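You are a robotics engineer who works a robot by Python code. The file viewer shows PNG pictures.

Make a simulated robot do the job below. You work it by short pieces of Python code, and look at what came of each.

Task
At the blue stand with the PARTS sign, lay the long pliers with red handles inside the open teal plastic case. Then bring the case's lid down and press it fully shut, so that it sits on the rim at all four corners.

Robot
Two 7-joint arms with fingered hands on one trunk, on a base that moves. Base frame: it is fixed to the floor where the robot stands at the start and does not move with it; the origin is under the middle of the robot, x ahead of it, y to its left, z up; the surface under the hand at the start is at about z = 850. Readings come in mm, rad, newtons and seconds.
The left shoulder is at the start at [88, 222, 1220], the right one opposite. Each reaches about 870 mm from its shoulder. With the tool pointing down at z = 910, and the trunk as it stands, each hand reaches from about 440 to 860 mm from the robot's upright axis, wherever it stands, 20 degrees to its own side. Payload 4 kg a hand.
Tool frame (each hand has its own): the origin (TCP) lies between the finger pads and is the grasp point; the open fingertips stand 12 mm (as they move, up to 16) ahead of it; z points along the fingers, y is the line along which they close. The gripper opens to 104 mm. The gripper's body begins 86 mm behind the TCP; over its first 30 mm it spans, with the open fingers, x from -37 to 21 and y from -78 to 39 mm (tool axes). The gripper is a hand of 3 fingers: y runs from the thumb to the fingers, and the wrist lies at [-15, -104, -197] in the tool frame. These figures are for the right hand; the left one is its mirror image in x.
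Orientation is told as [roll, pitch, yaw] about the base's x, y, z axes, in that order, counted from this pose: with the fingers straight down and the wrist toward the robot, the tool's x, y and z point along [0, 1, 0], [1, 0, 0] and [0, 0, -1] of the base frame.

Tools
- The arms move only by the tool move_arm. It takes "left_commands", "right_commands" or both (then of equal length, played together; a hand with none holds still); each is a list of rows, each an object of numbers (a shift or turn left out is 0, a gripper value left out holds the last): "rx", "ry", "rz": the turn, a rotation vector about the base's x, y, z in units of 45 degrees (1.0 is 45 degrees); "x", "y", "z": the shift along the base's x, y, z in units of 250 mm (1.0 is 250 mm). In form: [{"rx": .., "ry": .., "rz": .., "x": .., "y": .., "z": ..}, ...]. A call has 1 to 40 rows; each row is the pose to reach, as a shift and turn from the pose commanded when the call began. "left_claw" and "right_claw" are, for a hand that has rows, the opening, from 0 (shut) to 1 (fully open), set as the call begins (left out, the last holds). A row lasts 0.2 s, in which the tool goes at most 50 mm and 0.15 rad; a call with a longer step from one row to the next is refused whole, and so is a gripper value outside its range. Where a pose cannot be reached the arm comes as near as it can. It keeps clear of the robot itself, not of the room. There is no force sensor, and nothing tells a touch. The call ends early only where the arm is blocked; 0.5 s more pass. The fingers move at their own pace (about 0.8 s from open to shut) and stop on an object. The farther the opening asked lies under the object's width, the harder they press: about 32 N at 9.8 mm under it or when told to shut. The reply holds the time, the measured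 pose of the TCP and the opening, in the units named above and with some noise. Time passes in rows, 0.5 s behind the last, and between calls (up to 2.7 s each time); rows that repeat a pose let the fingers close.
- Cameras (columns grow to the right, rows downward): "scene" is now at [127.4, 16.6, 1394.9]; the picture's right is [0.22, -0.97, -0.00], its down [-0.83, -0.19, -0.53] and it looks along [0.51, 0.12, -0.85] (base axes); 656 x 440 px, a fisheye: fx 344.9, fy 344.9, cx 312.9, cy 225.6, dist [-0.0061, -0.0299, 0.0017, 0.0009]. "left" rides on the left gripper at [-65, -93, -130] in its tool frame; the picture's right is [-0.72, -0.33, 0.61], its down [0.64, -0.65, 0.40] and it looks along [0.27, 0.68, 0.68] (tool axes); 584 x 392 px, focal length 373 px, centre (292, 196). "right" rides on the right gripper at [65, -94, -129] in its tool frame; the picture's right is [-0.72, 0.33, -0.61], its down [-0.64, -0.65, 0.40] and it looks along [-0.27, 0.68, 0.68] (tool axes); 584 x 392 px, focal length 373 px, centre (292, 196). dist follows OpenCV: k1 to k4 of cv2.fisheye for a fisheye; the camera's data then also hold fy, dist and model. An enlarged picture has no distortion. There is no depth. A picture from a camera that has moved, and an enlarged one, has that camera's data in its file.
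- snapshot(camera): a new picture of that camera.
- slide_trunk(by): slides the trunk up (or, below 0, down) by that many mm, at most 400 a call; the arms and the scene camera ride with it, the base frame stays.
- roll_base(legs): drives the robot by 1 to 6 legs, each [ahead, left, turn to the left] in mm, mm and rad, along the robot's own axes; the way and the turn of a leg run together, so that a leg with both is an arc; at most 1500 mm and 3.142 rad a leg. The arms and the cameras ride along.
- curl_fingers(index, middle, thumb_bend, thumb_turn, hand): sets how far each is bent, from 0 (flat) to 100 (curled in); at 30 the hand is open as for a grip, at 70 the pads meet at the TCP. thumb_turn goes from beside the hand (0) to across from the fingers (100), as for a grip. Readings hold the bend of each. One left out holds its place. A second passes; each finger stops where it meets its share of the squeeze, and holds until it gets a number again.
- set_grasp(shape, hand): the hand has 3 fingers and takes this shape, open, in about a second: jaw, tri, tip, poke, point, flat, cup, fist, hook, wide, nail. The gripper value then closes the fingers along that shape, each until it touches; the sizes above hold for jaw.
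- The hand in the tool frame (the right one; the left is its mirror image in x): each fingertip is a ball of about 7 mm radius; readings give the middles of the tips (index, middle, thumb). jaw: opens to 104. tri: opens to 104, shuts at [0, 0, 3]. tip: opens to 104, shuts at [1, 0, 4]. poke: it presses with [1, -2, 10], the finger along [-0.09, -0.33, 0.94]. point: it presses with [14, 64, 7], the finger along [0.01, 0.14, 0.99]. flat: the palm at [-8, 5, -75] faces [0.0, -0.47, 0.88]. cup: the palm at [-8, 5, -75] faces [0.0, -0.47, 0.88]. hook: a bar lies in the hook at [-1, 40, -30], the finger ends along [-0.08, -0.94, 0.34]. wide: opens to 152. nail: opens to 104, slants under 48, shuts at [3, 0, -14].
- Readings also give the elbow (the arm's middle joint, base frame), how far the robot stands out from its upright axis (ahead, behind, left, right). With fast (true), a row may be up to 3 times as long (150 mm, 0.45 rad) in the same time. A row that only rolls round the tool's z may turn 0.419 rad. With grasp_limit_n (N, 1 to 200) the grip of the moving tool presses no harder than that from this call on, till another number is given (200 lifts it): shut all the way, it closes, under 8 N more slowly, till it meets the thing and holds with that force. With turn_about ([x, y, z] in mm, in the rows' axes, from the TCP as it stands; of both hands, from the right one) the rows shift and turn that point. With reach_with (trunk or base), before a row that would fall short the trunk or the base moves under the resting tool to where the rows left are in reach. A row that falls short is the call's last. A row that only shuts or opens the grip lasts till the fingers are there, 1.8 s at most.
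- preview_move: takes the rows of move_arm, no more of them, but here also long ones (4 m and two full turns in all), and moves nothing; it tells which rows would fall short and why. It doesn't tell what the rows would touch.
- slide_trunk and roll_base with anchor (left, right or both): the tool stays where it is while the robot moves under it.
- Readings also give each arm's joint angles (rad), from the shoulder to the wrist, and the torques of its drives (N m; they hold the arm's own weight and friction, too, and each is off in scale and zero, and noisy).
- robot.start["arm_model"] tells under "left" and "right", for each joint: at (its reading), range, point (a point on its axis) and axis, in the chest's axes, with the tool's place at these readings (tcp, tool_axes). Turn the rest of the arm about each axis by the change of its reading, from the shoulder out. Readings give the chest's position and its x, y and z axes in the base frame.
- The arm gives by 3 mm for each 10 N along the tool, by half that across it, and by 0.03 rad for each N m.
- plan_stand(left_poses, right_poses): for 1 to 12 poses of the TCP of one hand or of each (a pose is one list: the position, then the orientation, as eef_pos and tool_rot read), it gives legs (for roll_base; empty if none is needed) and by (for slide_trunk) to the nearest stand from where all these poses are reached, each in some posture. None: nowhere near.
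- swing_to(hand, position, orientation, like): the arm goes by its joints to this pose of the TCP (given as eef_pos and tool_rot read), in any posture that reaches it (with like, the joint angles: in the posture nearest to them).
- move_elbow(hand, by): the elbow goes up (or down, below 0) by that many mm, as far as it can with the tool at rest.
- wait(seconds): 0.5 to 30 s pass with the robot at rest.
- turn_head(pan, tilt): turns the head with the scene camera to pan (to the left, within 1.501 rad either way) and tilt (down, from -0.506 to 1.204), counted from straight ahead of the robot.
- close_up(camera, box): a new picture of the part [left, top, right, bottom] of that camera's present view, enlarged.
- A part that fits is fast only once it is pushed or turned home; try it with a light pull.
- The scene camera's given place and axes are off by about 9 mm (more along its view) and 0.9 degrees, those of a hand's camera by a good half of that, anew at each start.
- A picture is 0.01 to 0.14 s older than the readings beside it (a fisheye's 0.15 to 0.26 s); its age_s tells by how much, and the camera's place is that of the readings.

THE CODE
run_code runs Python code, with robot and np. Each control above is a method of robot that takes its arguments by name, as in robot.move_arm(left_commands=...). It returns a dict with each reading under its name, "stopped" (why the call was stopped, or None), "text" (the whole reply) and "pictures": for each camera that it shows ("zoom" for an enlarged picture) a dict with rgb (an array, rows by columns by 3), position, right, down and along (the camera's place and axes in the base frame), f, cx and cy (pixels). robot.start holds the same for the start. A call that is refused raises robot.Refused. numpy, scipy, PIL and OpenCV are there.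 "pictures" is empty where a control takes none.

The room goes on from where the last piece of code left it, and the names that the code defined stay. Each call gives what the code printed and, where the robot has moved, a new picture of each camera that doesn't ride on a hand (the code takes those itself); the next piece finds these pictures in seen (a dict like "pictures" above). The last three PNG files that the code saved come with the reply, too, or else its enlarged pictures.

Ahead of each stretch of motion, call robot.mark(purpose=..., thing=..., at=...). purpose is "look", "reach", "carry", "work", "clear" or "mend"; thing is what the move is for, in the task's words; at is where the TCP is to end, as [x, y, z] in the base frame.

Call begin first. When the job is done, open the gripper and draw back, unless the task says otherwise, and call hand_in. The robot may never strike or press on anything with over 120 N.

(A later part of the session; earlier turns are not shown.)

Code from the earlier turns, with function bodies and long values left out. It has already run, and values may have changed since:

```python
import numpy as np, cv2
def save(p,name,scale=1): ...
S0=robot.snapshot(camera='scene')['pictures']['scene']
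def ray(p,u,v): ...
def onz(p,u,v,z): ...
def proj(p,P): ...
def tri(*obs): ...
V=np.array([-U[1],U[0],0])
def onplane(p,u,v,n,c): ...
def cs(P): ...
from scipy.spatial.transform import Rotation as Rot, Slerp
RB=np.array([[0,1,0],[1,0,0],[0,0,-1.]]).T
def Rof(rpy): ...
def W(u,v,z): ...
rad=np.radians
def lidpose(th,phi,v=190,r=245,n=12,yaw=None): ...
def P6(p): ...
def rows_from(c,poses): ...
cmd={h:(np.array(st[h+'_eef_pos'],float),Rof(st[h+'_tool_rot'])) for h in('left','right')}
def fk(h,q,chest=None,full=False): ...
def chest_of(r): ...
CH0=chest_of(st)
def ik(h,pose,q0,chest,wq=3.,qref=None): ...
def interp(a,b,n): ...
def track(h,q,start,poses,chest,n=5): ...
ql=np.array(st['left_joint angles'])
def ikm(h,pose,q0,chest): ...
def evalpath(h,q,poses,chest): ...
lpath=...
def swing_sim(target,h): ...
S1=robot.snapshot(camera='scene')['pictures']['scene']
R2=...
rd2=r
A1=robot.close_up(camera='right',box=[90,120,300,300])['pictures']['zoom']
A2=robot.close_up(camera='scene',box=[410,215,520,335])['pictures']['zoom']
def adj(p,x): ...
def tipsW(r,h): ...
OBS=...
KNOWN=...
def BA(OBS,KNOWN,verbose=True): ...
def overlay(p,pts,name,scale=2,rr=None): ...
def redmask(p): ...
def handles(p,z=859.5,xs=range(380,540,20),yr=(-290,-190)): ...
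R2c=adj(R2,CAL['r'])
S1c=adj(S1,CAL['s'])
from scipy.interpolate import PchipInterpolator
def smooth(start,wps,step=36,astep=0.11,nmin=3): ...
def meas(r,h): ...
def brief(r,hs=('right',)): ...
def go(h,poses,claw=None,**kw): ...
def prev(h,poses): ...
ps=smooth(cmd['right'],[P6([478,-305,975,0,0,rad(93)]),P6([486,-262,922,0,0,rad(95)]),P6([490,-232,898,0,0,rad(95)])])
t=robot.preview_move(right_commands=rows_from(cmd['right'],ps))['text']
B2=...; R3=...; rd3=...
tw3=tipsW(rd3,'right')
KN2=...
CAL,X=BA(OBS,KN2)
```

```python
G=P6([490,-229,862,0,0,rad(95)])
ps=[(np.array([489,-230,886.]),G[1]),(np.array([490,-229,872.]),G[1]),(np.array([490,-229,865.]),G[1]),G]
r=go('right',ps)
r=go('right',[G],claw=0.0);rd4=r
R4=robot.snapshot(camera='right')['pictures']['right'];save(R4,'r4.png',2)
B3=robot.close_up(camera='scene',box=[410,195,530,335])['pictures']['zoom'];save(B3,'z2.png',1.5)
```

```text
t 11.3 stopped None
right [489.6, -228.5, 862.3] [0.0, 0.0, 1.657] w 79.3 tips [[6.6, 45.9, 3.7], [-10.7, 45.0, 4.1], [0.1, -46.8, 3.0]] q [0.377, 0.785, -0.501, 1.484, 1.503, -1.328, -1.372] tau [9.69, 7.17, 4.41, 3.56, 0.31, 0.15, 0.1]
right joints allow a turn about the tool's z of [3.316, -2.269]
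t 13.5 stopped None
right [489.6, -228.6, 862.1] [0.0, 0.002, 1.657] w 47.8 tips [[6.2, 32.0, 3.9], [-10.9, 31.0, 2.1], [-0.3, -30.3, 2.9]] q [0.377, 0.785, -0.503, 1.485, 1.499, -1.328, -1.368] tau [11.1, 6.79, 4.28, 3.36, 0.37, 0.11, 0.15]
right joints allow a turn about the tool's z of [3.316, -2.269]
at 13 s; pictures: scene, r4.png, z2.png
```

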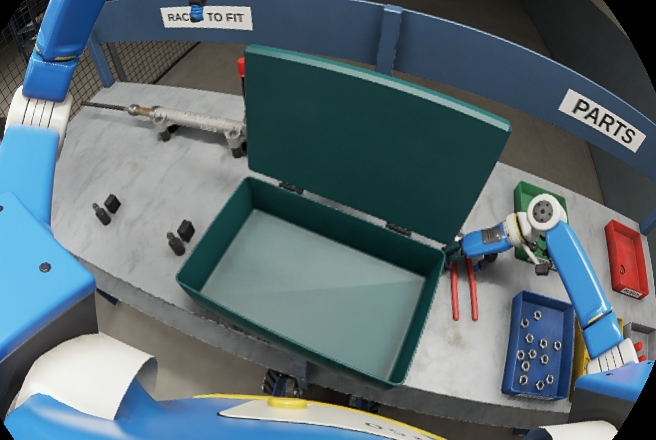

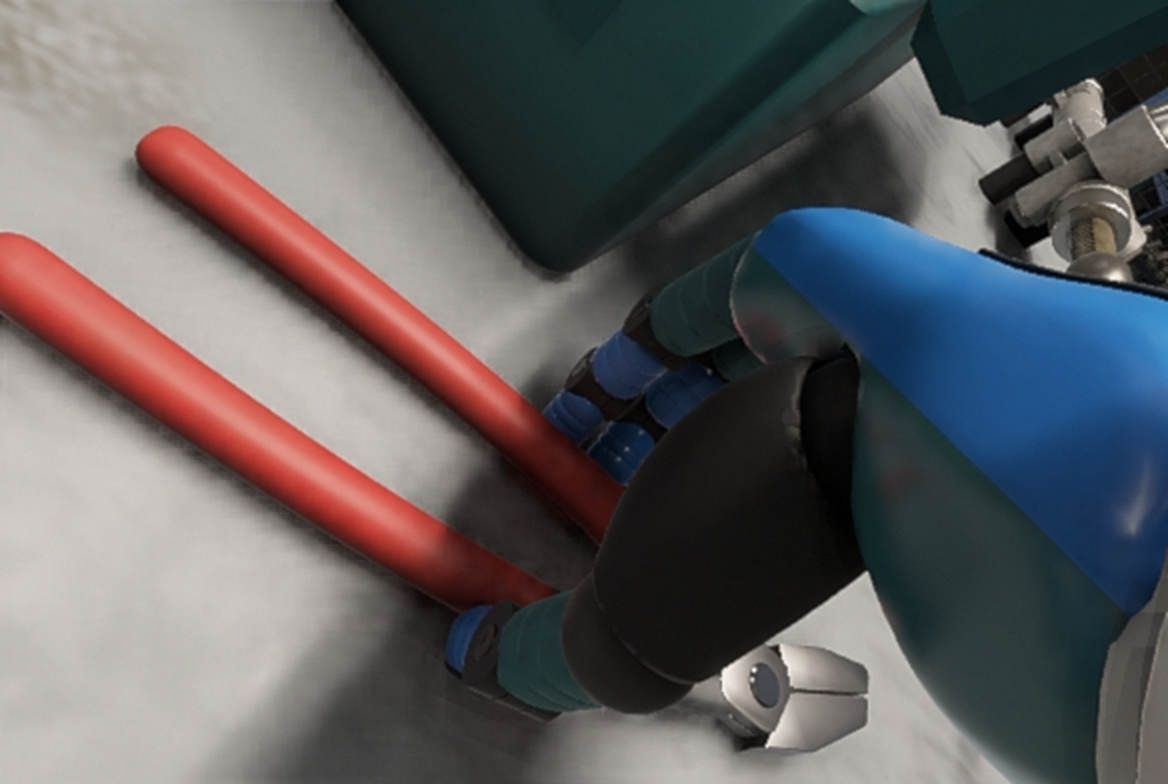

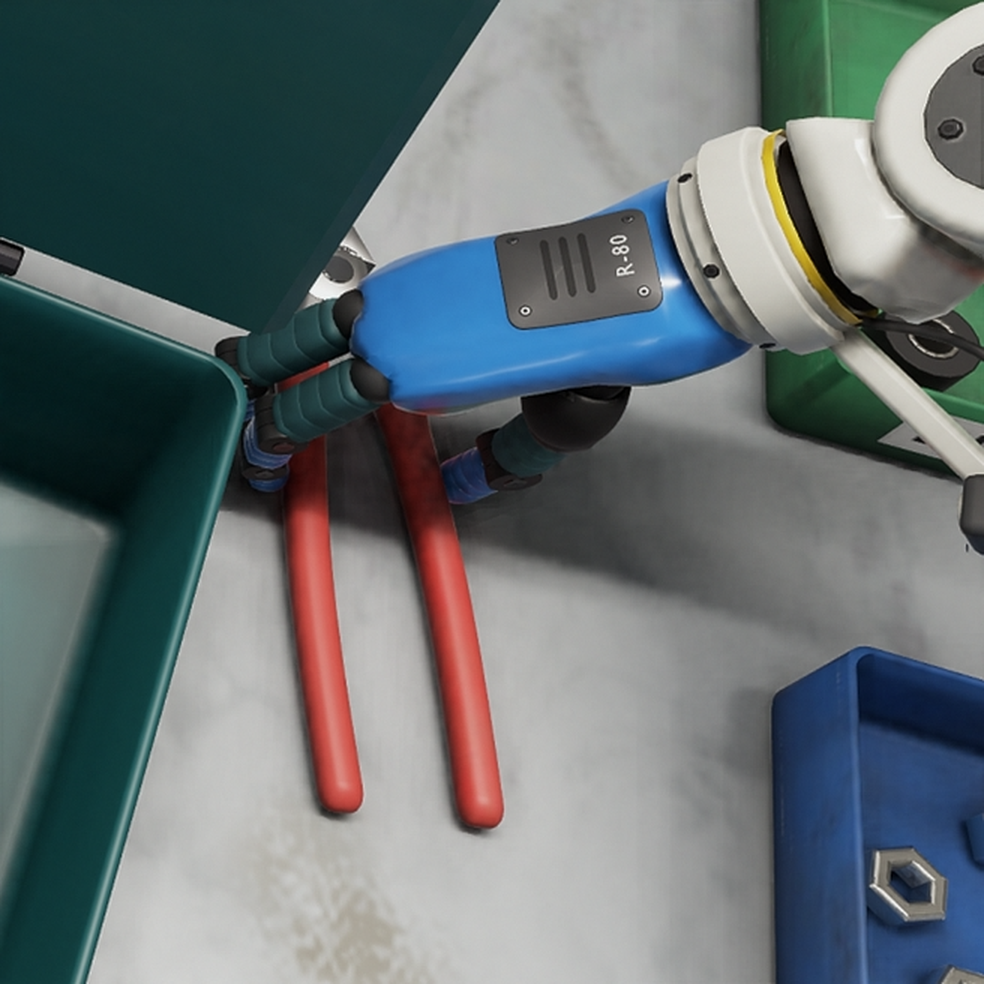

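```python
TG=G[1].as_matrix()@RB
plW=np.array([X['tipL'],X['tipR'],X['stL'],X['stR'],X['piv']-[0,0,6],X['nose']-[0,0,4],[440,-212,858],[440,-258,858],[580,-228,860],[585,-198,860]])
plT=(plW-G[0])@TG;print(plT)
handT=[[6,36,3,8],[-11,36,3,8],[0,-36,3,8],[8,48,-22,9],[-13,48,-22,9],[10,52,-45,10],[-15,52,-45,10],[12,30,-90,12],[-20,30,-90,12],[0,-48,-25,11],[0,-55,-55,15],[0,-60,-95,22],[-8,-10,-125,32],[-15,-55,-150,40],[-15,-104,-197,50],[65,-94,-129,30]]
def boxd(p,lo,hi): return np.linalg.norm(np.maximum(0,np.maximum(np.array(lo)-p,p-np.array(hi))))
HU,HZ=482.,968.
def lidc(c,th):
    t=rad(th);a=c[0]-HU;b=c[2]-HZ
    return np.array([-a*np.cos(t)+b*np.sin(t),c[1],a*np.sin(t)+b*np.cos(t)])
def clear(P,th=101):
    c=cs(P)
    walls=[([222,-65,851],[480,-59,966]),([222,346,851],[480,352,966]),([222,-65,851],[228,352,966]),([474,-65,851],[480,352,966])]
    return min(boxd(c,*w) for w in walls),boxd(lidc(c,th),[0,-69,0],[262,357,30])
def chk(ps,q,chest,pl=True):
    for p,R in ps:
        T=R.as_matrix()@RB
        a=np.min([np.array(clear(p+T@x))-8 for x in plT],axis=0) if pl else 0
        b=np.min([np.array(clear(p+T@np.array(x[:3])))-x[3] for x in handT],axis=0)
        q,e,m=ikm('right',(p,R),q,chest)
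        print(p,'yaw %.0f'%np.degrees(R.as_euler('xyz')[2]),'pliers',a,'hand',b,'m %.2f j%d e%.0f'%(m.min(),m.argmin()+1,e))
lift=smooth(G,[P6([490,-234,885,0,0,rad(95)]),P6([484,-252,935,0,0,rad(94)])],step=22)
PL=P6(list(W(362,95,900))+[0,0,rad(-5)])
carry=smooth(lift[-1],[P6([455,-262,1005,0,0,rad(84)]),P6([405,-215,1020,0,0,rad(55)]),P6([375,-110,1015,0,0,rad(20)]),P6(list(W(360,75,1002))+[0,0,rad(-2)]),P6(list(W(362,95,955))+[0,0,rad(-5)]),PL],step=34,astep=0.11)
chk(lift+carry,np.array(rd4['right_joint angles']),chest_of(rd4))
prev('right',lift+carry)
```

```text
[[ 116.    16.3    4. ]
 [ 114.1  -27.     3.6]
 [ -45.4   15.1    2.5]
 [ -46.2  -13.8    2. ]
 [ -76.6    2.1    2.6]
 [-119.9   24.3    2.1]
 [  48.3   21.3    4. ]
 [  52.3  -24.5    4. ]
 [ -89.7   -6.8    2. ]
 [ -97.3   22.6    2. ]]
[ 490.  -230.5  870. ] yaw 95 pliers [ 49.2 105.7] hand [17.4 22.7] m 0.67 j6 e0
[ 490. -234.  885.] yaw 95 pliers [52.6 95.1] hand [20.2 24.9] m 0.65 j6 e0
[ 489.2 -239.1  902.3] yaw 95 pliers [57.6 84.8] hand [24.  15.7] m 0.63 j6 e0
[ 487.  -245.2  919.2] yaw 94 pliers [63.7 77.3] hand [28.5 15. ] m 0.61 j6 e0
[ 485.  -249.8  930.1] yaw 94 pliers [68.2 74.7] hand [33.1 18. ] m 0.60 j6 e0
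[ 484. -252.  935.] yaw 94 pliers [70.5 74.1] hand [36.1 19.7] m 0.59 j6 e0
[ 478.3 -255.5  952.3] yaw 92 pliers [73.5 71.1] hand [41.9 22.8] m 0.59 j6 e0
[ 467.8 -260.   982.8] yaw 89 pliers [77.9 71.1] hand [56.8 29.4] m 0.60 j6 e0
[ 456.1 -262.  1004.3] yaw 84 pliers [83.9 73.1] hand [67.7 34.2] m 0.62 j6 e0
[ 444.7 -259.5 1010. ] yaw 79 pliers [82.  74.5] hand [69.1 35.1] m 0.55 j4 e0
[ 433.3 -251.8 1014.4] yaw 74 pliers [74.5 73. ] hand [66.9 31.9] m 0.46 j4 e0
[ 422.5 -240.7 1017.5] yaw 67 pliers [60.  69.3] hand [62.2 27.6] m 0.37 j4 e0
[ 412.9 -227.8 1019.4] yaw 61 pliers [47.9 63.8] hand [56.6 24.3] m 0.28 j4 e0
[ 405.  -214.9 1020. ] yaw 55 pliers [42.2 58. ] hand [51.2 22.9] m 0.20 j4 e0
[ 398.3 -201.6 1019.8] yaw 49 pliers [43.1 52.6] hand [46.4 23.4] m 0.14 j4 e0
[ 392.2 -186.4 1019.3] yaw 43 pliers [41.3 47.5] hand [42.8 26.4] m 0.08 j4 e0
[ 386.7 -169.4 1018.5] yaw 37 pliers [41.2 43.9] hand [41.5 31.6] m 0.02 j4 e0
[ 381.9 -150.6 1017.5] yaw 31 pliers [40.3 43.4] hand [40.6 37. ] m 0.00 j4 e4
[ 377.9 -130.1 1016.2] yaw 25 pliers [42.  43.3] hand [40.1 42.4] m 0.00 j4 e9
[ 374.7 -107.9 1014.9] yaw 19 pliers [38.4 39.1] hand [38.7 47.8] m 0.00 j4 e9
[ 372.   -77.9 1013.1] yaw 13 pliers [37.  42.5] hand [52.6 54.7] m 0.00 j4 e1
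[ 369.6  -42.6 1010.3] yaw 6 pliers [34.4 51.4] hand [69.6 62.8] m 0.06 j4 e0
[ 368.   -11.3 1005.9] yaw 0 pliers [30.7 68.4] hand [74.3 69.7] m 0.15 j4 e0
[368.5   8.4 996. ] yaw -3 pliers [29.7 76.3] hand [73.8 71.5] m 0.22 j4 e0
[373.3  20.8 962.5] yaw -5 pliers [29.  74.8] hand [56.7 63.1] m 0.29 j6 e0
[373.6  21.4 930.9] yaw -5 pliers [29.6 83.2] hand [49.5 57.1] m 0.36 j6 e0
[373.6  21.4 909.9] yaw -5 pliers [29.6 94. ] hand [48.6 57.9] m 0.41 j6 e0
[373.6  21.4 900. ] yaw -5 pliers [ 29.6 100.2] hand [41.3 60.5] m 0.43 j6 e0
right hand would fall short: row 18, 19, 20, 21, 22, 23, 24, 25, 26 (row 18: joint 4 at its end (1 is at the shoulder); short by 15.0 mm and 0.07 rad; another posture of the arm reaches the last pose; with reach_with the robot looks for a place from which the rows are in reach)
right fingertips at the last pose, as now bent (base frame): [[406.0, 24.0, 896.0], [403.0, 8.0, 897.0], [343.0, 24.0, 897.0]]
at 13 s; pictures: scene
```

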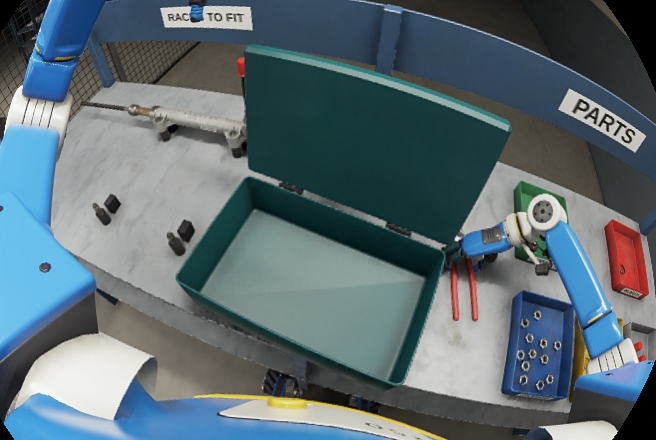

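```python
np.set_printoptions(precision=0,suppress=True)
PL=P6(list(W(362,120,895))+[0,0,rad(-4)])
carry=smooth(lift[-1],[P6([452,-262,998,0,0,rad(86)]),P6([400,-222,1008,0,0,rad(66)]),P6([374,-140,1006,0,0,rad(48)]),P6([372,-50,1003,0,0,rad(27)]),P6(list(W(360,100,995))+[0,0,rad(4)]),P6(list(W(362,120,950))+[0,0,rad(-4)]),PL],step=34,astep=0.11)
chk(carry,np.array(rd4['right_joint angles']),chest_of(rd4))
prev('right',lift+carry)
```

```text
[ 478. -256.  952.] yaw 93 pliers [75. 71.] hand [43. 24.] m 0.59 j6 e0
[ 466. -261.  981.] yaw 90 pliers [80. 71.] hand [57. 30.] m 0.59 j6 e0
[ 451. -262.  998.] yaw 86 pliers [84. 72.] hand [66. 35.] m 0.62 j6 e0
[ 435. -256. 1003.] yaw 80 pliers [79. 72.] hand [65. 34.] m 0.52 j4 e0
[ 418. -243. 1006.] yaw 74 pliers [67. 67.] hand [58. 32.] m 0.41 j4 e0
[ 403. -227. 1008.] yaw 68 pliers [47. 59.] hand [48. 32.] m 0.30 j4 e0
[ 392. -207. 1008.] yaw 62 pliers [31. 49.] hand [38. 34.] m 0.21 j4 e0
[ 381. -178. 1007.] yaw 56 pliers [29. 39.] hand [30. 44.] m 0.12 j4 e0
[ 375. -148. 1006.] yaw 50 pliers [28. 21.] hand [32. 52.] m 0.06 j4 e0
[ 373. -122. 1005.] yaw 44 pliers [29.  6.] hand [30. 55.] m 0.03 j4 e0
[ 373.  -95. 1005.] yaw 38 pliers [28.  2.] hand [30. 57.] m 0.01 j4 e0
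[ 372.  -70. 1004.] yaw 32 pliers [28.  2.] hand [45. 60.] m 0.01 j4 e0
[ 372.  -46. 1003.] yaw 26 pliers [27. 14.] hand [65. 62.] m 0.03 j4 e0
[ 372.  -24. 1002.] yaw 20 pliers [31. 27.] hand [67. 64.] m 0.05 j4 e0
[ 372.   -3. 1000.] yaw 14 pliers [37. 40.] hand [70. 67.] m 0.10 j4 e0
[372.  15. 998.] yaw 8 pliers [44. 53.] hand [72. 69.] m 0.17 j4 e0
[373.  31. 991.] yaw 2 pliers [50. 65.] hand [71. 70.] m 0.25 j4 e0
[378.  45. 958.] yaw -4 pliers [55. 73.] hand [55. 62.] m 0.37 j4 e0
[379.  46. 926.] yaw -4 pliers [55. 84.] hand [49. 57.] m 0.44 j4 e0
[379.  46. 905.] yaw -4 pliers [55. 95.] hand [45. 59.] m 0.45 j7 e0
[379.  46. 895.] yaw -4 pliers [ 55. 102.] hand [36. 62.] m 0.45 j7 e0
every row is in reach
right fingertips at the last pose, as now bent (base frame): [[411.0, 50.0, 891.0], [409.0, 33.0, 892.0], [348.0, 48.0, 892.0]]
at 13 s; pictures: scene
```

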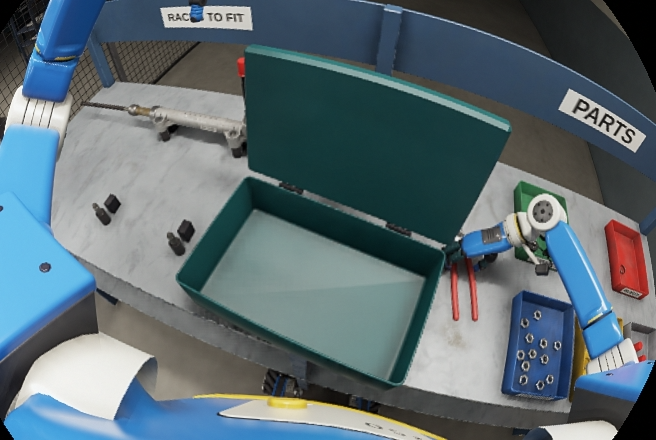

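```python
st2=(lift[-1][0]+np.array([0,0,70]),lift[-1][1])
PL=P6(list(W(360,110,895))+[0,0,rad(-4)])
carry=smooth(st2,[P6([445,-258,1015,0,0,rad(78)]),P6([392,-205,1018,0,0,rad(50)]),P6([362,-105,1014,0,0,rad(20)]),P6(list(W(356,80,1002))+[0,0,rad(0)]),P6(list(W(360,110,950))+[0,0,rad(-4)]),PL],step=34,astep=0.11)
ch=chest_of(rd4);ch=(ch[0]+np.array([0,0,70]),ch[1])
chk([st2]+carry,np.array(rd4['right_joint angles']),ch)
prev('right',lift+[(p-np.array([0,0,70]),R) for p,R in carry])
for b in (270,290,310):
    print(b,evalpath('left',ql,lpath,(CH0[0]+np.array([-b,0,170]),CH0[1])))
```

```text
[ 484. -252. 1005.] yaw 94 pliers [78. 63.] hand [62. 18.] m 0.59 j6 e0
[ 477. -255. 1007.] yaw 91 pliers [80. 64.] hand [64. 22.] m 0.62 j6 e0
[ 464. -257. 1011.] yaw 86 pliers [82. 68.] hand [67. 28.] m 0.68 j6 e0
[ 450. -258. 1014.] yaw 80 pliers [82. 72.] hand [70. 32.] m 0.66 j4 e0
[ 436. -256. 1016.] yaw 74 pliers [79. 76.] hand [71. 35.] m 0.57 j4 e0
[ 424. -248. 1017.] yaw 68 pliers [66. 76.] hand [67. 33.] m 0.48 j4 e0
[ 412. -235. 1017.] yaw 62 pliers [51. 71.] hand [60. 30.] m 0.39 j4 e0
[ 401. -220. 1018.] yaw 56 pliers [41. 63.] hand [52. 29.] m 0.31 j4 e0
[ 392. -205. 1018.] yaw 50 pliers [40. 57.] hand [46. 30.] m 0.24 j4 e0
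[ 384. -189. 1018.] yaw 44 pliers [40. 54.] hand [42. 35.] m 0.18 j4 e0
[ 375. -171. 1017.] yaw 38 pliers [41. 53.] hand [40. 42.] m 0.12 j4 e0
[ 368. -150. 1016.] yaw 32 pliers [39. 55.] hand [39. 50.] m 0.08 j4 e0
[ 364. -128. 1015.] yaw 26 pliers [41. 50.] hand [39. 56.] m 0.07 j4 e0
[ 362. -103. 1014.] yaw 20 pliers [37. 47.] hand [38. 61.] m 0.07 j4 e0
[ 362.  -72. 1012.] yaw 13 pliers [36. 48.] hand [55. 65.] m 0.11 j4 e0
[ 363.  -35. 1009.] yaw 7 pliers [33. 57.] hand [76. 70.] m 0.18 j4 e0
[ 364.   -2. 1005.] yaw 2 pliers [33. 71.] hand [79. 75.] m 0.27 j4 e0
[368.  20. 992.] yaw -2 pliers [36. 76.] hand [74. 74.] m 0.37 j4 e0
[374.  36. 959.] yaw -4 pliers [44. 75.] hand [58. 64.] m 0.44 j6 e0
[375.  37. 927.] yaw -4 pliers [45. 85.] hand [51. 59.] m 0.46 j2 e0
[375.  37. 905.] yaw -4 pliers [45. 97.] hand [45. 61.] m 0.47 j2 e0
[375.  37. 895.] yaw -4 pliers [ 45. 103.] hand [35. 64.] m 0.47 j2 e0
every row is in reach
right fingertips at the last pose, as now bent (base frame): [[407.0, 40.0, 821.0], [405.0, 23.0, 822.0], [344.0, 39.0, 822.0]]
270 0.80(j4) 0.81(j4) 0.44(j4) 0.64(j4) 0.61(j4)
290 0.57(j4) 0.89(j4) 0.51(j4) 0.65(j2) 0.68(j4)
310 X0.23(j4) 0.98(j4) 0.57(j4) 0.74(j4) 0.73(j4)
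at 13 s; pictures: scene
```

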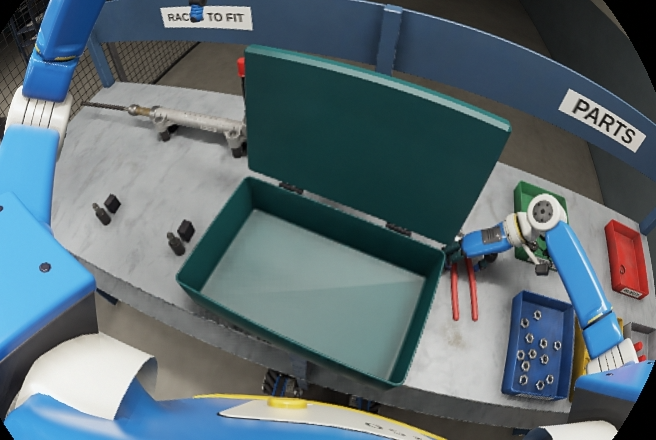

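```python
np.set_printoptions(precision=1,suppress=True)
robot.mark(purpose='carry',thing='long pliers with red handles',at=[375,37,868])
r=go('right',lift);rd5=r
R5=robot.snapshot(camera='right')['pictures']['right'];save(R5,'r5.png',2)
m4,m5=redmask(R4),redmask(R5);print('overlap',(m4&m5).sum()/m4.sum())
```

```text
t 15.1 stopped None
right [484.7, -252.3, 935.4] [0.0, -0.001, 1.641] w 41.3 tips [[6.4, 31.2, 4.3], [-10.9, 31.0, 2.1], [-0.4, -29.8, 3.0]] q [0.367, 0.908, -0.405, 1.646, 1.583, -1.412, -1.258] tau [11.9, 8.04, 6.34, 3.55, 0.83, 0.12, 0.12]
right joints allow a turn about the tool's z of [3.142, -2.269]
overlap 0.8303664280907812
at 15 s; pictures: scene, r5.png
```

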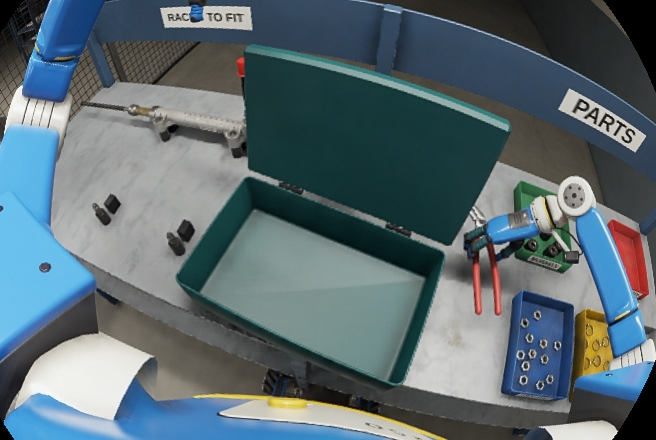

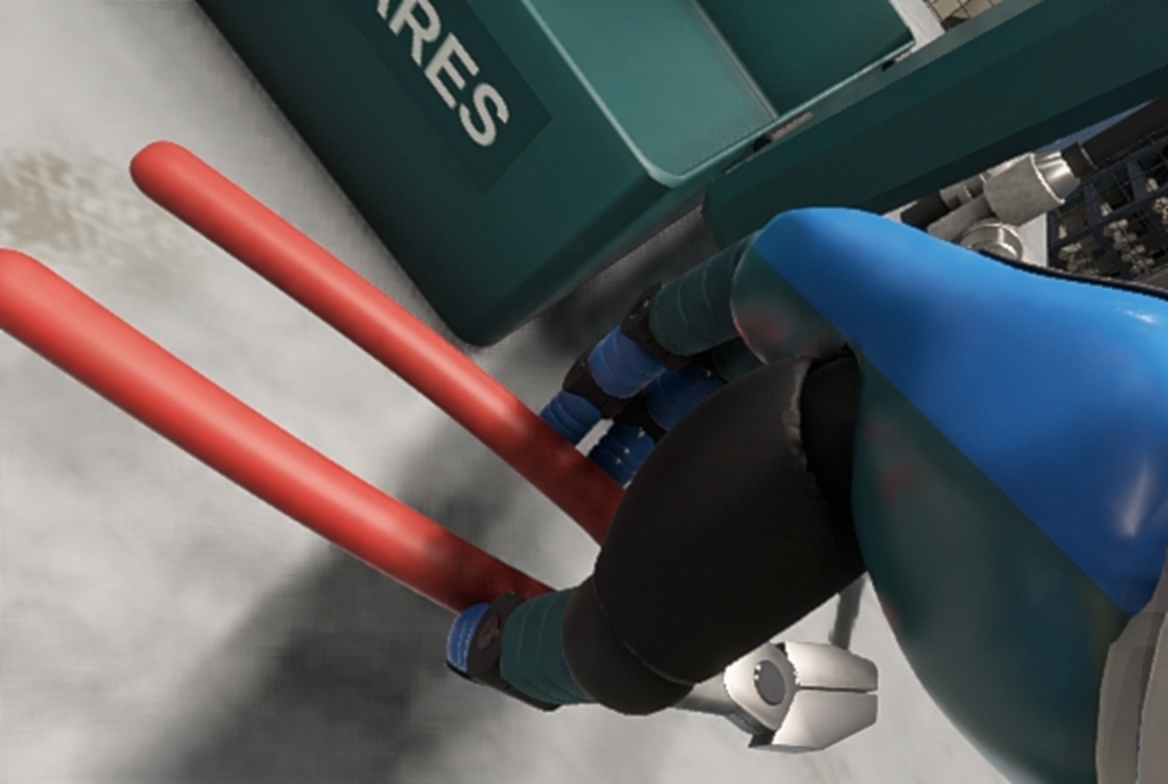

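```python
r=robot.slide_trunk(by=70);brief(r)
R6=robot.snapshot(camera='right')['pictures']['right'];m6=redmask(R6);ov=(m6&m5).sum()/m5.sum();print('overlap',ov)
cmd['right']=st2
if ov>0.8 and np.linalg.norm(np.array(r['right_eef_pos'])-st2[0])<6:
    r=go('right',carry);rd6=r
    R7=robot.snapshot(camera='right')['pictures']['right'];save(R7,'r7.png',2)
    B4=robot.close_up(camera='scene',box=[190,170,450,400])['pictures']['zoom'];save(B4,'z2.png',1.5)
else: save(R6,'r6.png',2)
```

```text
t 16.6 stopped None
right [483.8, -252.0, 1002.6] [-0.001, -0.001, 1.639] w 41.3 tips [[6.4, 31.2, 4.3], [-10.9, 31.0, 2.1], [-0.4, -29.8, 3.0]] q [0.368, 0.916, -0.415, 1.648, 1.592, -1.403, -1.258] tau [11.53, 7.71, 6.16, 3.71, 0.75, 0.13, 0.17]
overlap 0.9489992414074809
t 21.3 stopped None
right [373.3, 36.3, 894.9] [-0.004, 0.0, -0.069] w 40.0 tips [[5.1, 31.2, 3.9], [-11.3, 30.7, 4.3], [-0.4, -29.8, 3.0]] q [0.005, 0.115, -0.97, 1.862, -0.49, -1.44, 1.037] tau [5.56, -4.6, 1.25, 6.33, -0.51, 0.5, 0.05]
right joints allow a turn about the tool's z of [0.175, -4.712]
at 21 s; pictures: scene, r7.png, z2.png
```

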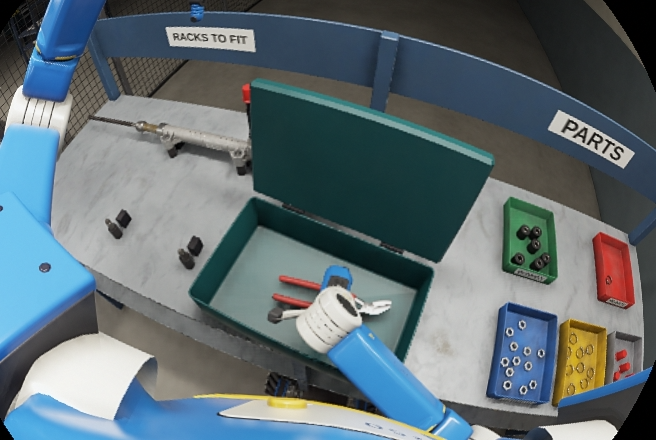

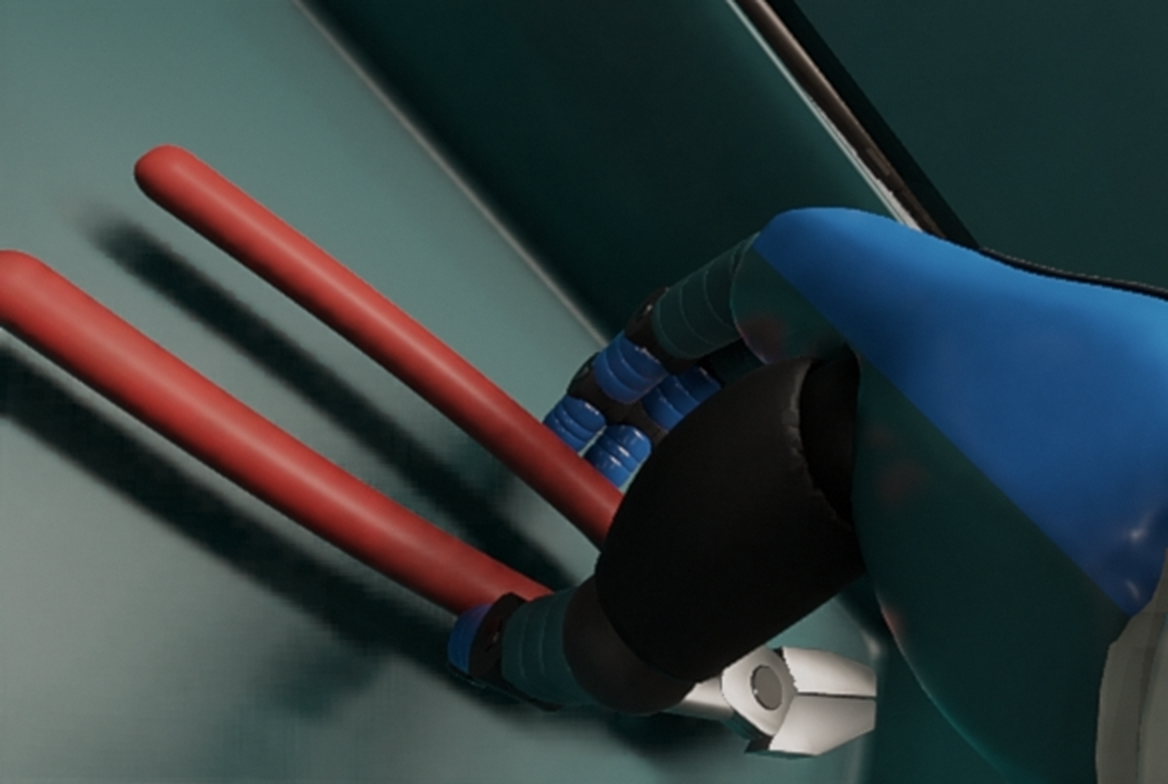

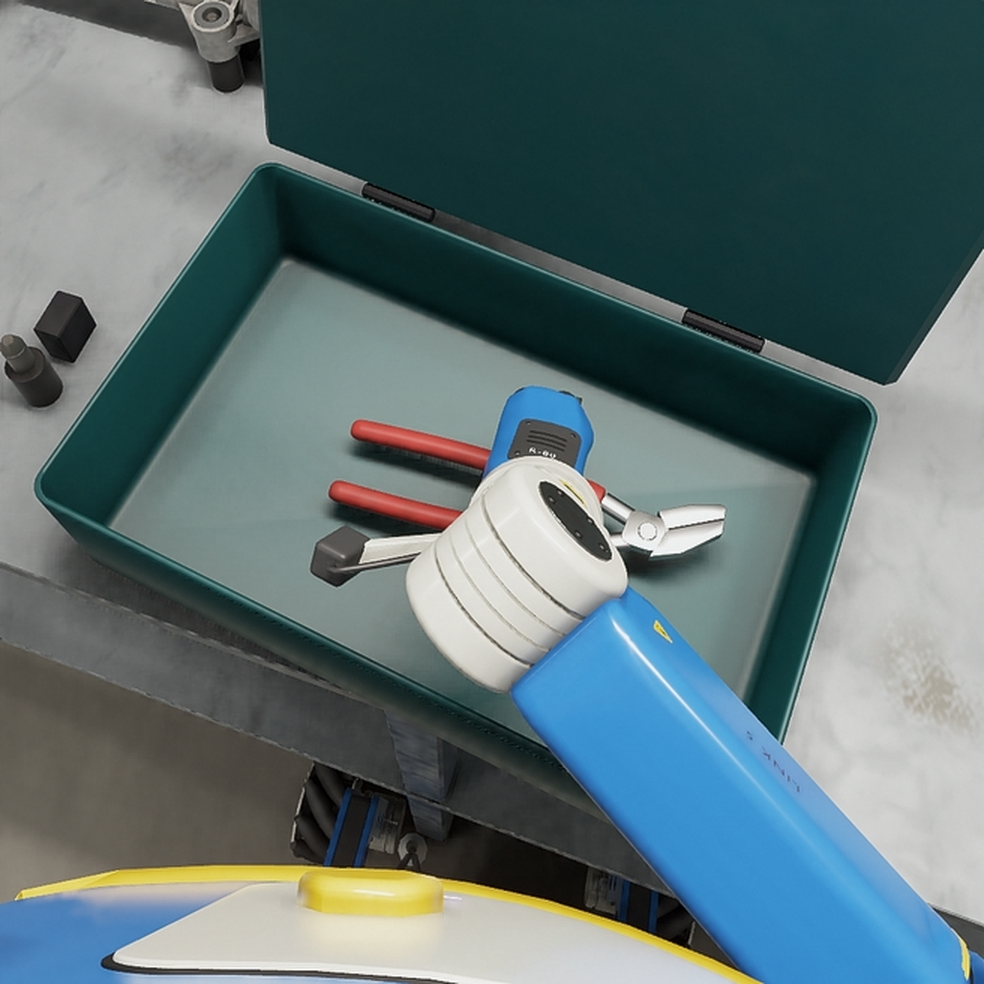

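```python
R7c=adj(R7,CAL['r']);B4c=adj(B4,CAL['s'])
def plane_of(p,a,b):
    o,d1=ray(p,*a);_,d2=ray(p,*b);n=np.cross(d1,d2);n/=np.linalg.norm(n);return n,n@o
n,c=plane_of(B4c,(290/1.5,258/1.5),(812/1.5,476/1.5))
for a in [(302/2,4/2),(450/2,168/2),(598/2,334/2)]: print('floor edge',cs(onplane(R7c,*a,n,c)))
print('floor corner BR',tri((R7c,878/2,645/2),(B4c,812/1.5,476/1.5)))
print('tipL',tri((R7c,163/2,173/2),(B4c,361/1.5,430/1.5)),'piv',tri((R7c,767/2,686/2),(B4c,648/1.5,532/1.5)))
print(prev('right',[(np.array([375,37,866.]),PL[1])]))
```

```text
floor edge [473.  276.9 854. ]
floor edge [472.2 203.9 854.5]
floor edge [471.9 122.7 854. ]
floor corner BR (array([ 449.6, -147.3,  855.1]), [0.16329416979183287, 0.1632941697917959])
tipL (array([399.2, 151.8, 884. ]), [1.9215295978737308, 1.9215295978736777]) piv (array([373.1, -41.8, 893.9]), [1.033523684719299, 1.0335236847193352])
every row is in reach
right fingertips at the last pose, as now bent (base frame): [[406.0, 40.0, 862.0], [405.0, 24.0, 862.0], [345.0, 39.0, 863.0]]
None
at 21 s; pictures: scene
```

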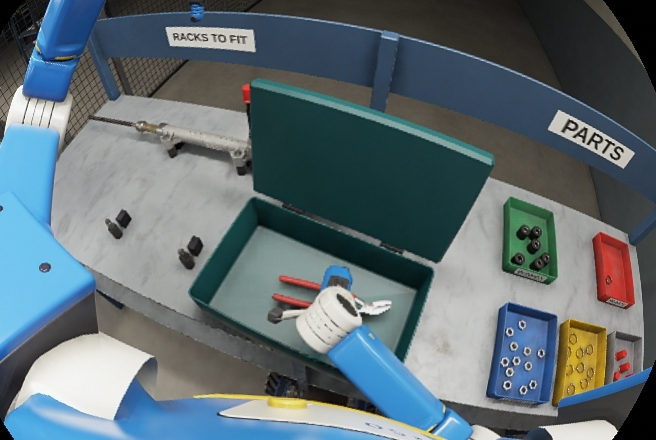

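```python
Rp=PL[1]
r=go('right',[(np.array([375,37,883.]),Rp),(np.array([375,37,873.]),Rp),(np.array([375,37,868.5]),Rp),(np.array([375,37,867.]),Rp)])
robot.mark(purpose='clear',thing='long pliers with red handles',at=[430,-310,1035])
r=go('right',[cmd['right']],claw=0.72);rd7=r
R8=robot.snapshot(camera='right')['pictures']['right'];save(R8,'r8.png',2)
out=smooth(cmd['right'],[P6([374,36,915,0,0,rad(-4)]),P6([370,20,990,0,0,rad(2)]),P6([370,-60,1022,0,0,rad(22)]),P6([382,-170,1030,0,0,rad(42)]),P6([430,-310,1035,0,0,rad(62)])],step=42,astep=0.12)
handT=[[6,46,3,8],[-11,46,3,8],[0,-46,3,8],[8,56,-22,9],[-13,56,-22,9],[10,57,-45,10],[-15,57,-45,10]]+handT[7:]
chk(out,np.array(r['right_joint angles']),chest_of(r),pl=False);prev('right',out)
```

```text
t 22.4 stopped None
right [374.9, 37.6, 867.7] [-0.002, 0.0, -0.069] w 40.0 tips [[5.1, 31.2, 3.9], [-11.3, 30.7, 4.3], [-0.7, -30.1, 3.0]] q [0.0, 0.115, -0.97, 1.782, -0.499, -1.363, 1.077] tau [4.77, -4.65, 0.93, 6.07, -0.51, 0.33, 0.0]
right joints allow a turn about the tool's z of [0.175, -4.712]
t 23.7 stopped None
right [374.3, 38.2, 867.0] [-0.002, 0.0, -0.069] w 73.8 tips [[6.2, 44.5, 3.5], [-10.3, 44.8, 4.1], [-0.2, -46.2, 2.8]] q [0.0, 0.113, -0.97, 1.778, -0.501, -1.363, 1.077] tau [4.83, -3.66, 0.6, 5.21, -0.4, 0.32, 0.09]
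right joints allow a turn about the tool's z of [0.175, -4.712]
[374.8  36.8 884.7] yaw -4 pliers 0 hand [26.5 64.2] m 0.52 j2 e0
[373.9  35.9 917.7] yaw -4 pliers 0 hand [46.1 54.4] m 0.51 j2 e0
[371.5  29.8 961.5] yaw -2 pliers 0 hand [52.  59.1] m 0.45 j6 e0
[370.   18.7 991.7] yaw 2 pliers 0 hand [63.4 64.1] m 0.35 j4 e0
[ 370.    -0.8 1005.9] yaw 8 pliers 0 hand [66.  63.3] m 0.27 j4 e0
[ 370.   -28.8 1015.8] yaw 15 pliers 0 hand [67.7 60.9] m 0.18 j4 e0
[ 370.   -59.2 1021.9] yaw 22 pliers 0 hand [64.1 58.1] m 0.12 j4 e0
[ 371.6  -91.5 1025.4] yaw 28 pliers 0 hand [50.  53.6] m 0.09 j4 e0
[ 375.6 -127.5 1027.8] yaw 35 pliers 0 hand [53.8 46.3] m 0.09 j4 e0
[ 381.1 -164.3 1029.7] yaw 41 pliers 0 hand [52.8 37.9] m 0.13 j4 e0
[ 388.5 -200.5 1031.4] yaw 47 pliers 0 hand [55.6 29.2] m 0.19 j4 e0
[ 399.8 -237.1 1033. ] yaw 52 pliers 0 hand [69.8 37.1] m 0.28 j4 e0
[ 414.2 -274.3 1034.2] yaw 57 pliers 0 hand [92.7 58.7] m 0.40 j4 e0
[ 424.8 -298.7 1034.8] yaw 61 pliers 0 hand [110.1  74.6] m 0.47 j6 e0
[ 430. -310. 1035.] yaw 62 pliers 0 hand [118.9  83.3] m 0.46 j6 e0
every row is in reach
right fingertips at the last pose, as now bent (base frame): [[446.0, -267.0, 1032.0], [461.0, -275.0, 1031.0], [408.0, -351.0, 1032.0]]
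at 24 s; pictures: scene, r8.png
```

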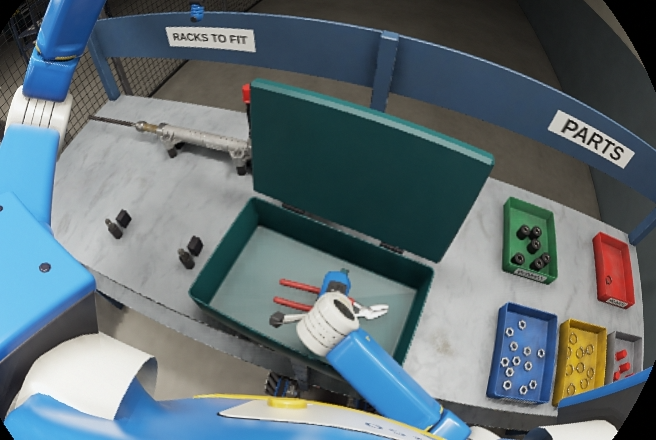

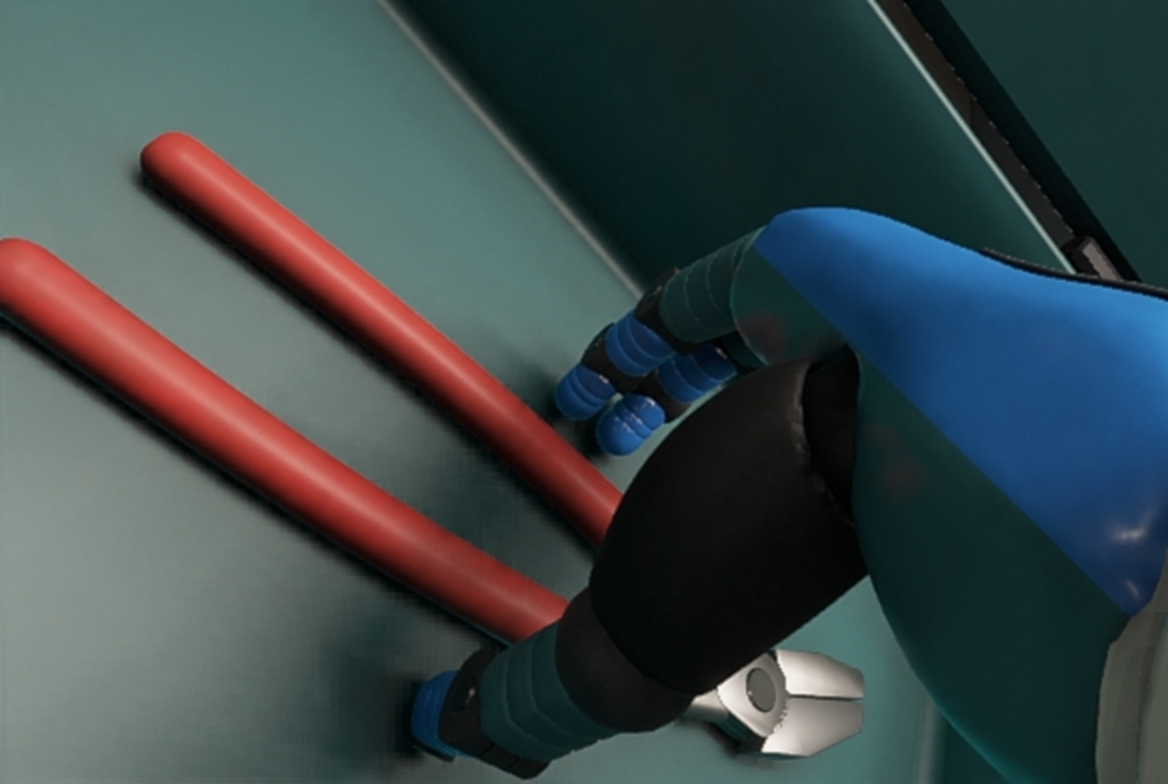

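```python
r=go('right',out);rd8=r
S2=robot.snapshot(camera='scene')['pictures']['scene']
R9=robot.snapshot(camera='right')['pictures']['right'];save(R9,'r9.png',2)
L2=robot.snapshot(camera='left')['pictures']['left']
robot.mark(purpose='reach',thing="the case's lid",at=[575,110,1205])
r=robot.roll_base(legs=[[-270,0,0]]);print(r['text']);rd9=r
S3=robot.snapshot(camera='scene')['pictures']['scene'];save(S3,'s3.png',2)
L3=robot.snapshot(camera='left')['pictures']['left'];save(L3,'l3.png',2)
R10=robot.snapshot(camera='right')['pictures']['right']
```

```text
t 27.9 stopped None
right [430.3, -309.4, 1035.1] [0.002, -0.002, 1.077] w 74.1 tips [[5.6, 44.1, 4.3], [-10.3, 44.8, 4.1], [-0.2, -46.2, 2.8]] q [-0.045, 1.155, -0.147, 1.988, 1.548, -1.072, -0.766] tau [6.42, 9.03, 5.26, 2.64, 0.31, 0.34, 0.11]
right joints allow a turn about the tool's z of [2.094, -2.793]
clock: 30.6
left_eef_pos: [285.0, 257.9, 1401.4]
left_tool_rot: [0.0, 0.002, 0.0]
left_grip_width: 103.5
left_shape: jaw
left_bend: [30.0, 30.0, 30.0, 97.0]
left_fingertips: [[-5.9, 58.7, 2.6], [11.2, 59.3, 4.5], [-0.3, -59.3, 1.7]]
left_joint angles: [1.061, 0.981, -0.162, 1.906, 1.07, -1.998, 0.682]
left_joint torques: [14.18, 8.06, 6.19, 0.48, -0.11, 0.39, -0.05]
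left_elbow: [50.9, 438.9, 1354.7]
right_eef_pos: [161.6, -310.0, 1036.3]
right_tool_rot: [0.003, -0.001, 1.08]
right_grip_width: 74.1
right_shape: jaw
right_bend: [42.0, 41.0, 42.0, 99.0]
right_fingertips: [[5.6, 44.1, 4.3], [-10.3, 44.8, 4.1], [-0.2, -46.2, 2.8]]
right_joint angles: [-0.044, 1.154, -0.148, 1.984, 1.548, -1.072, -0.766]
right_joint torques: [6.26, 8.82, 5.07, 2.15, 0.35, 0.32, 0.0]
right_elbow: [-181.1, -517.9, 1248.1]
trunk travel left (down, up): [-796.0, 144.0]
robot x, y, heading: [-271.2, -2.4, 0.002]
stands out: [632.0, 316.0, 520.0, 594.0]
chest position: [-267.0, -1.9, 1380.3]
chest axes: [[1.0, 0.0014, -0.0027], [-0.0014, 1.0, 0.0005], [0.0027, -0.0005, 1.0]]
head pan, tilt: [0.225, 1.012]
at 31 s; pictures: scene, r9.png, s3.png, l3.png
```

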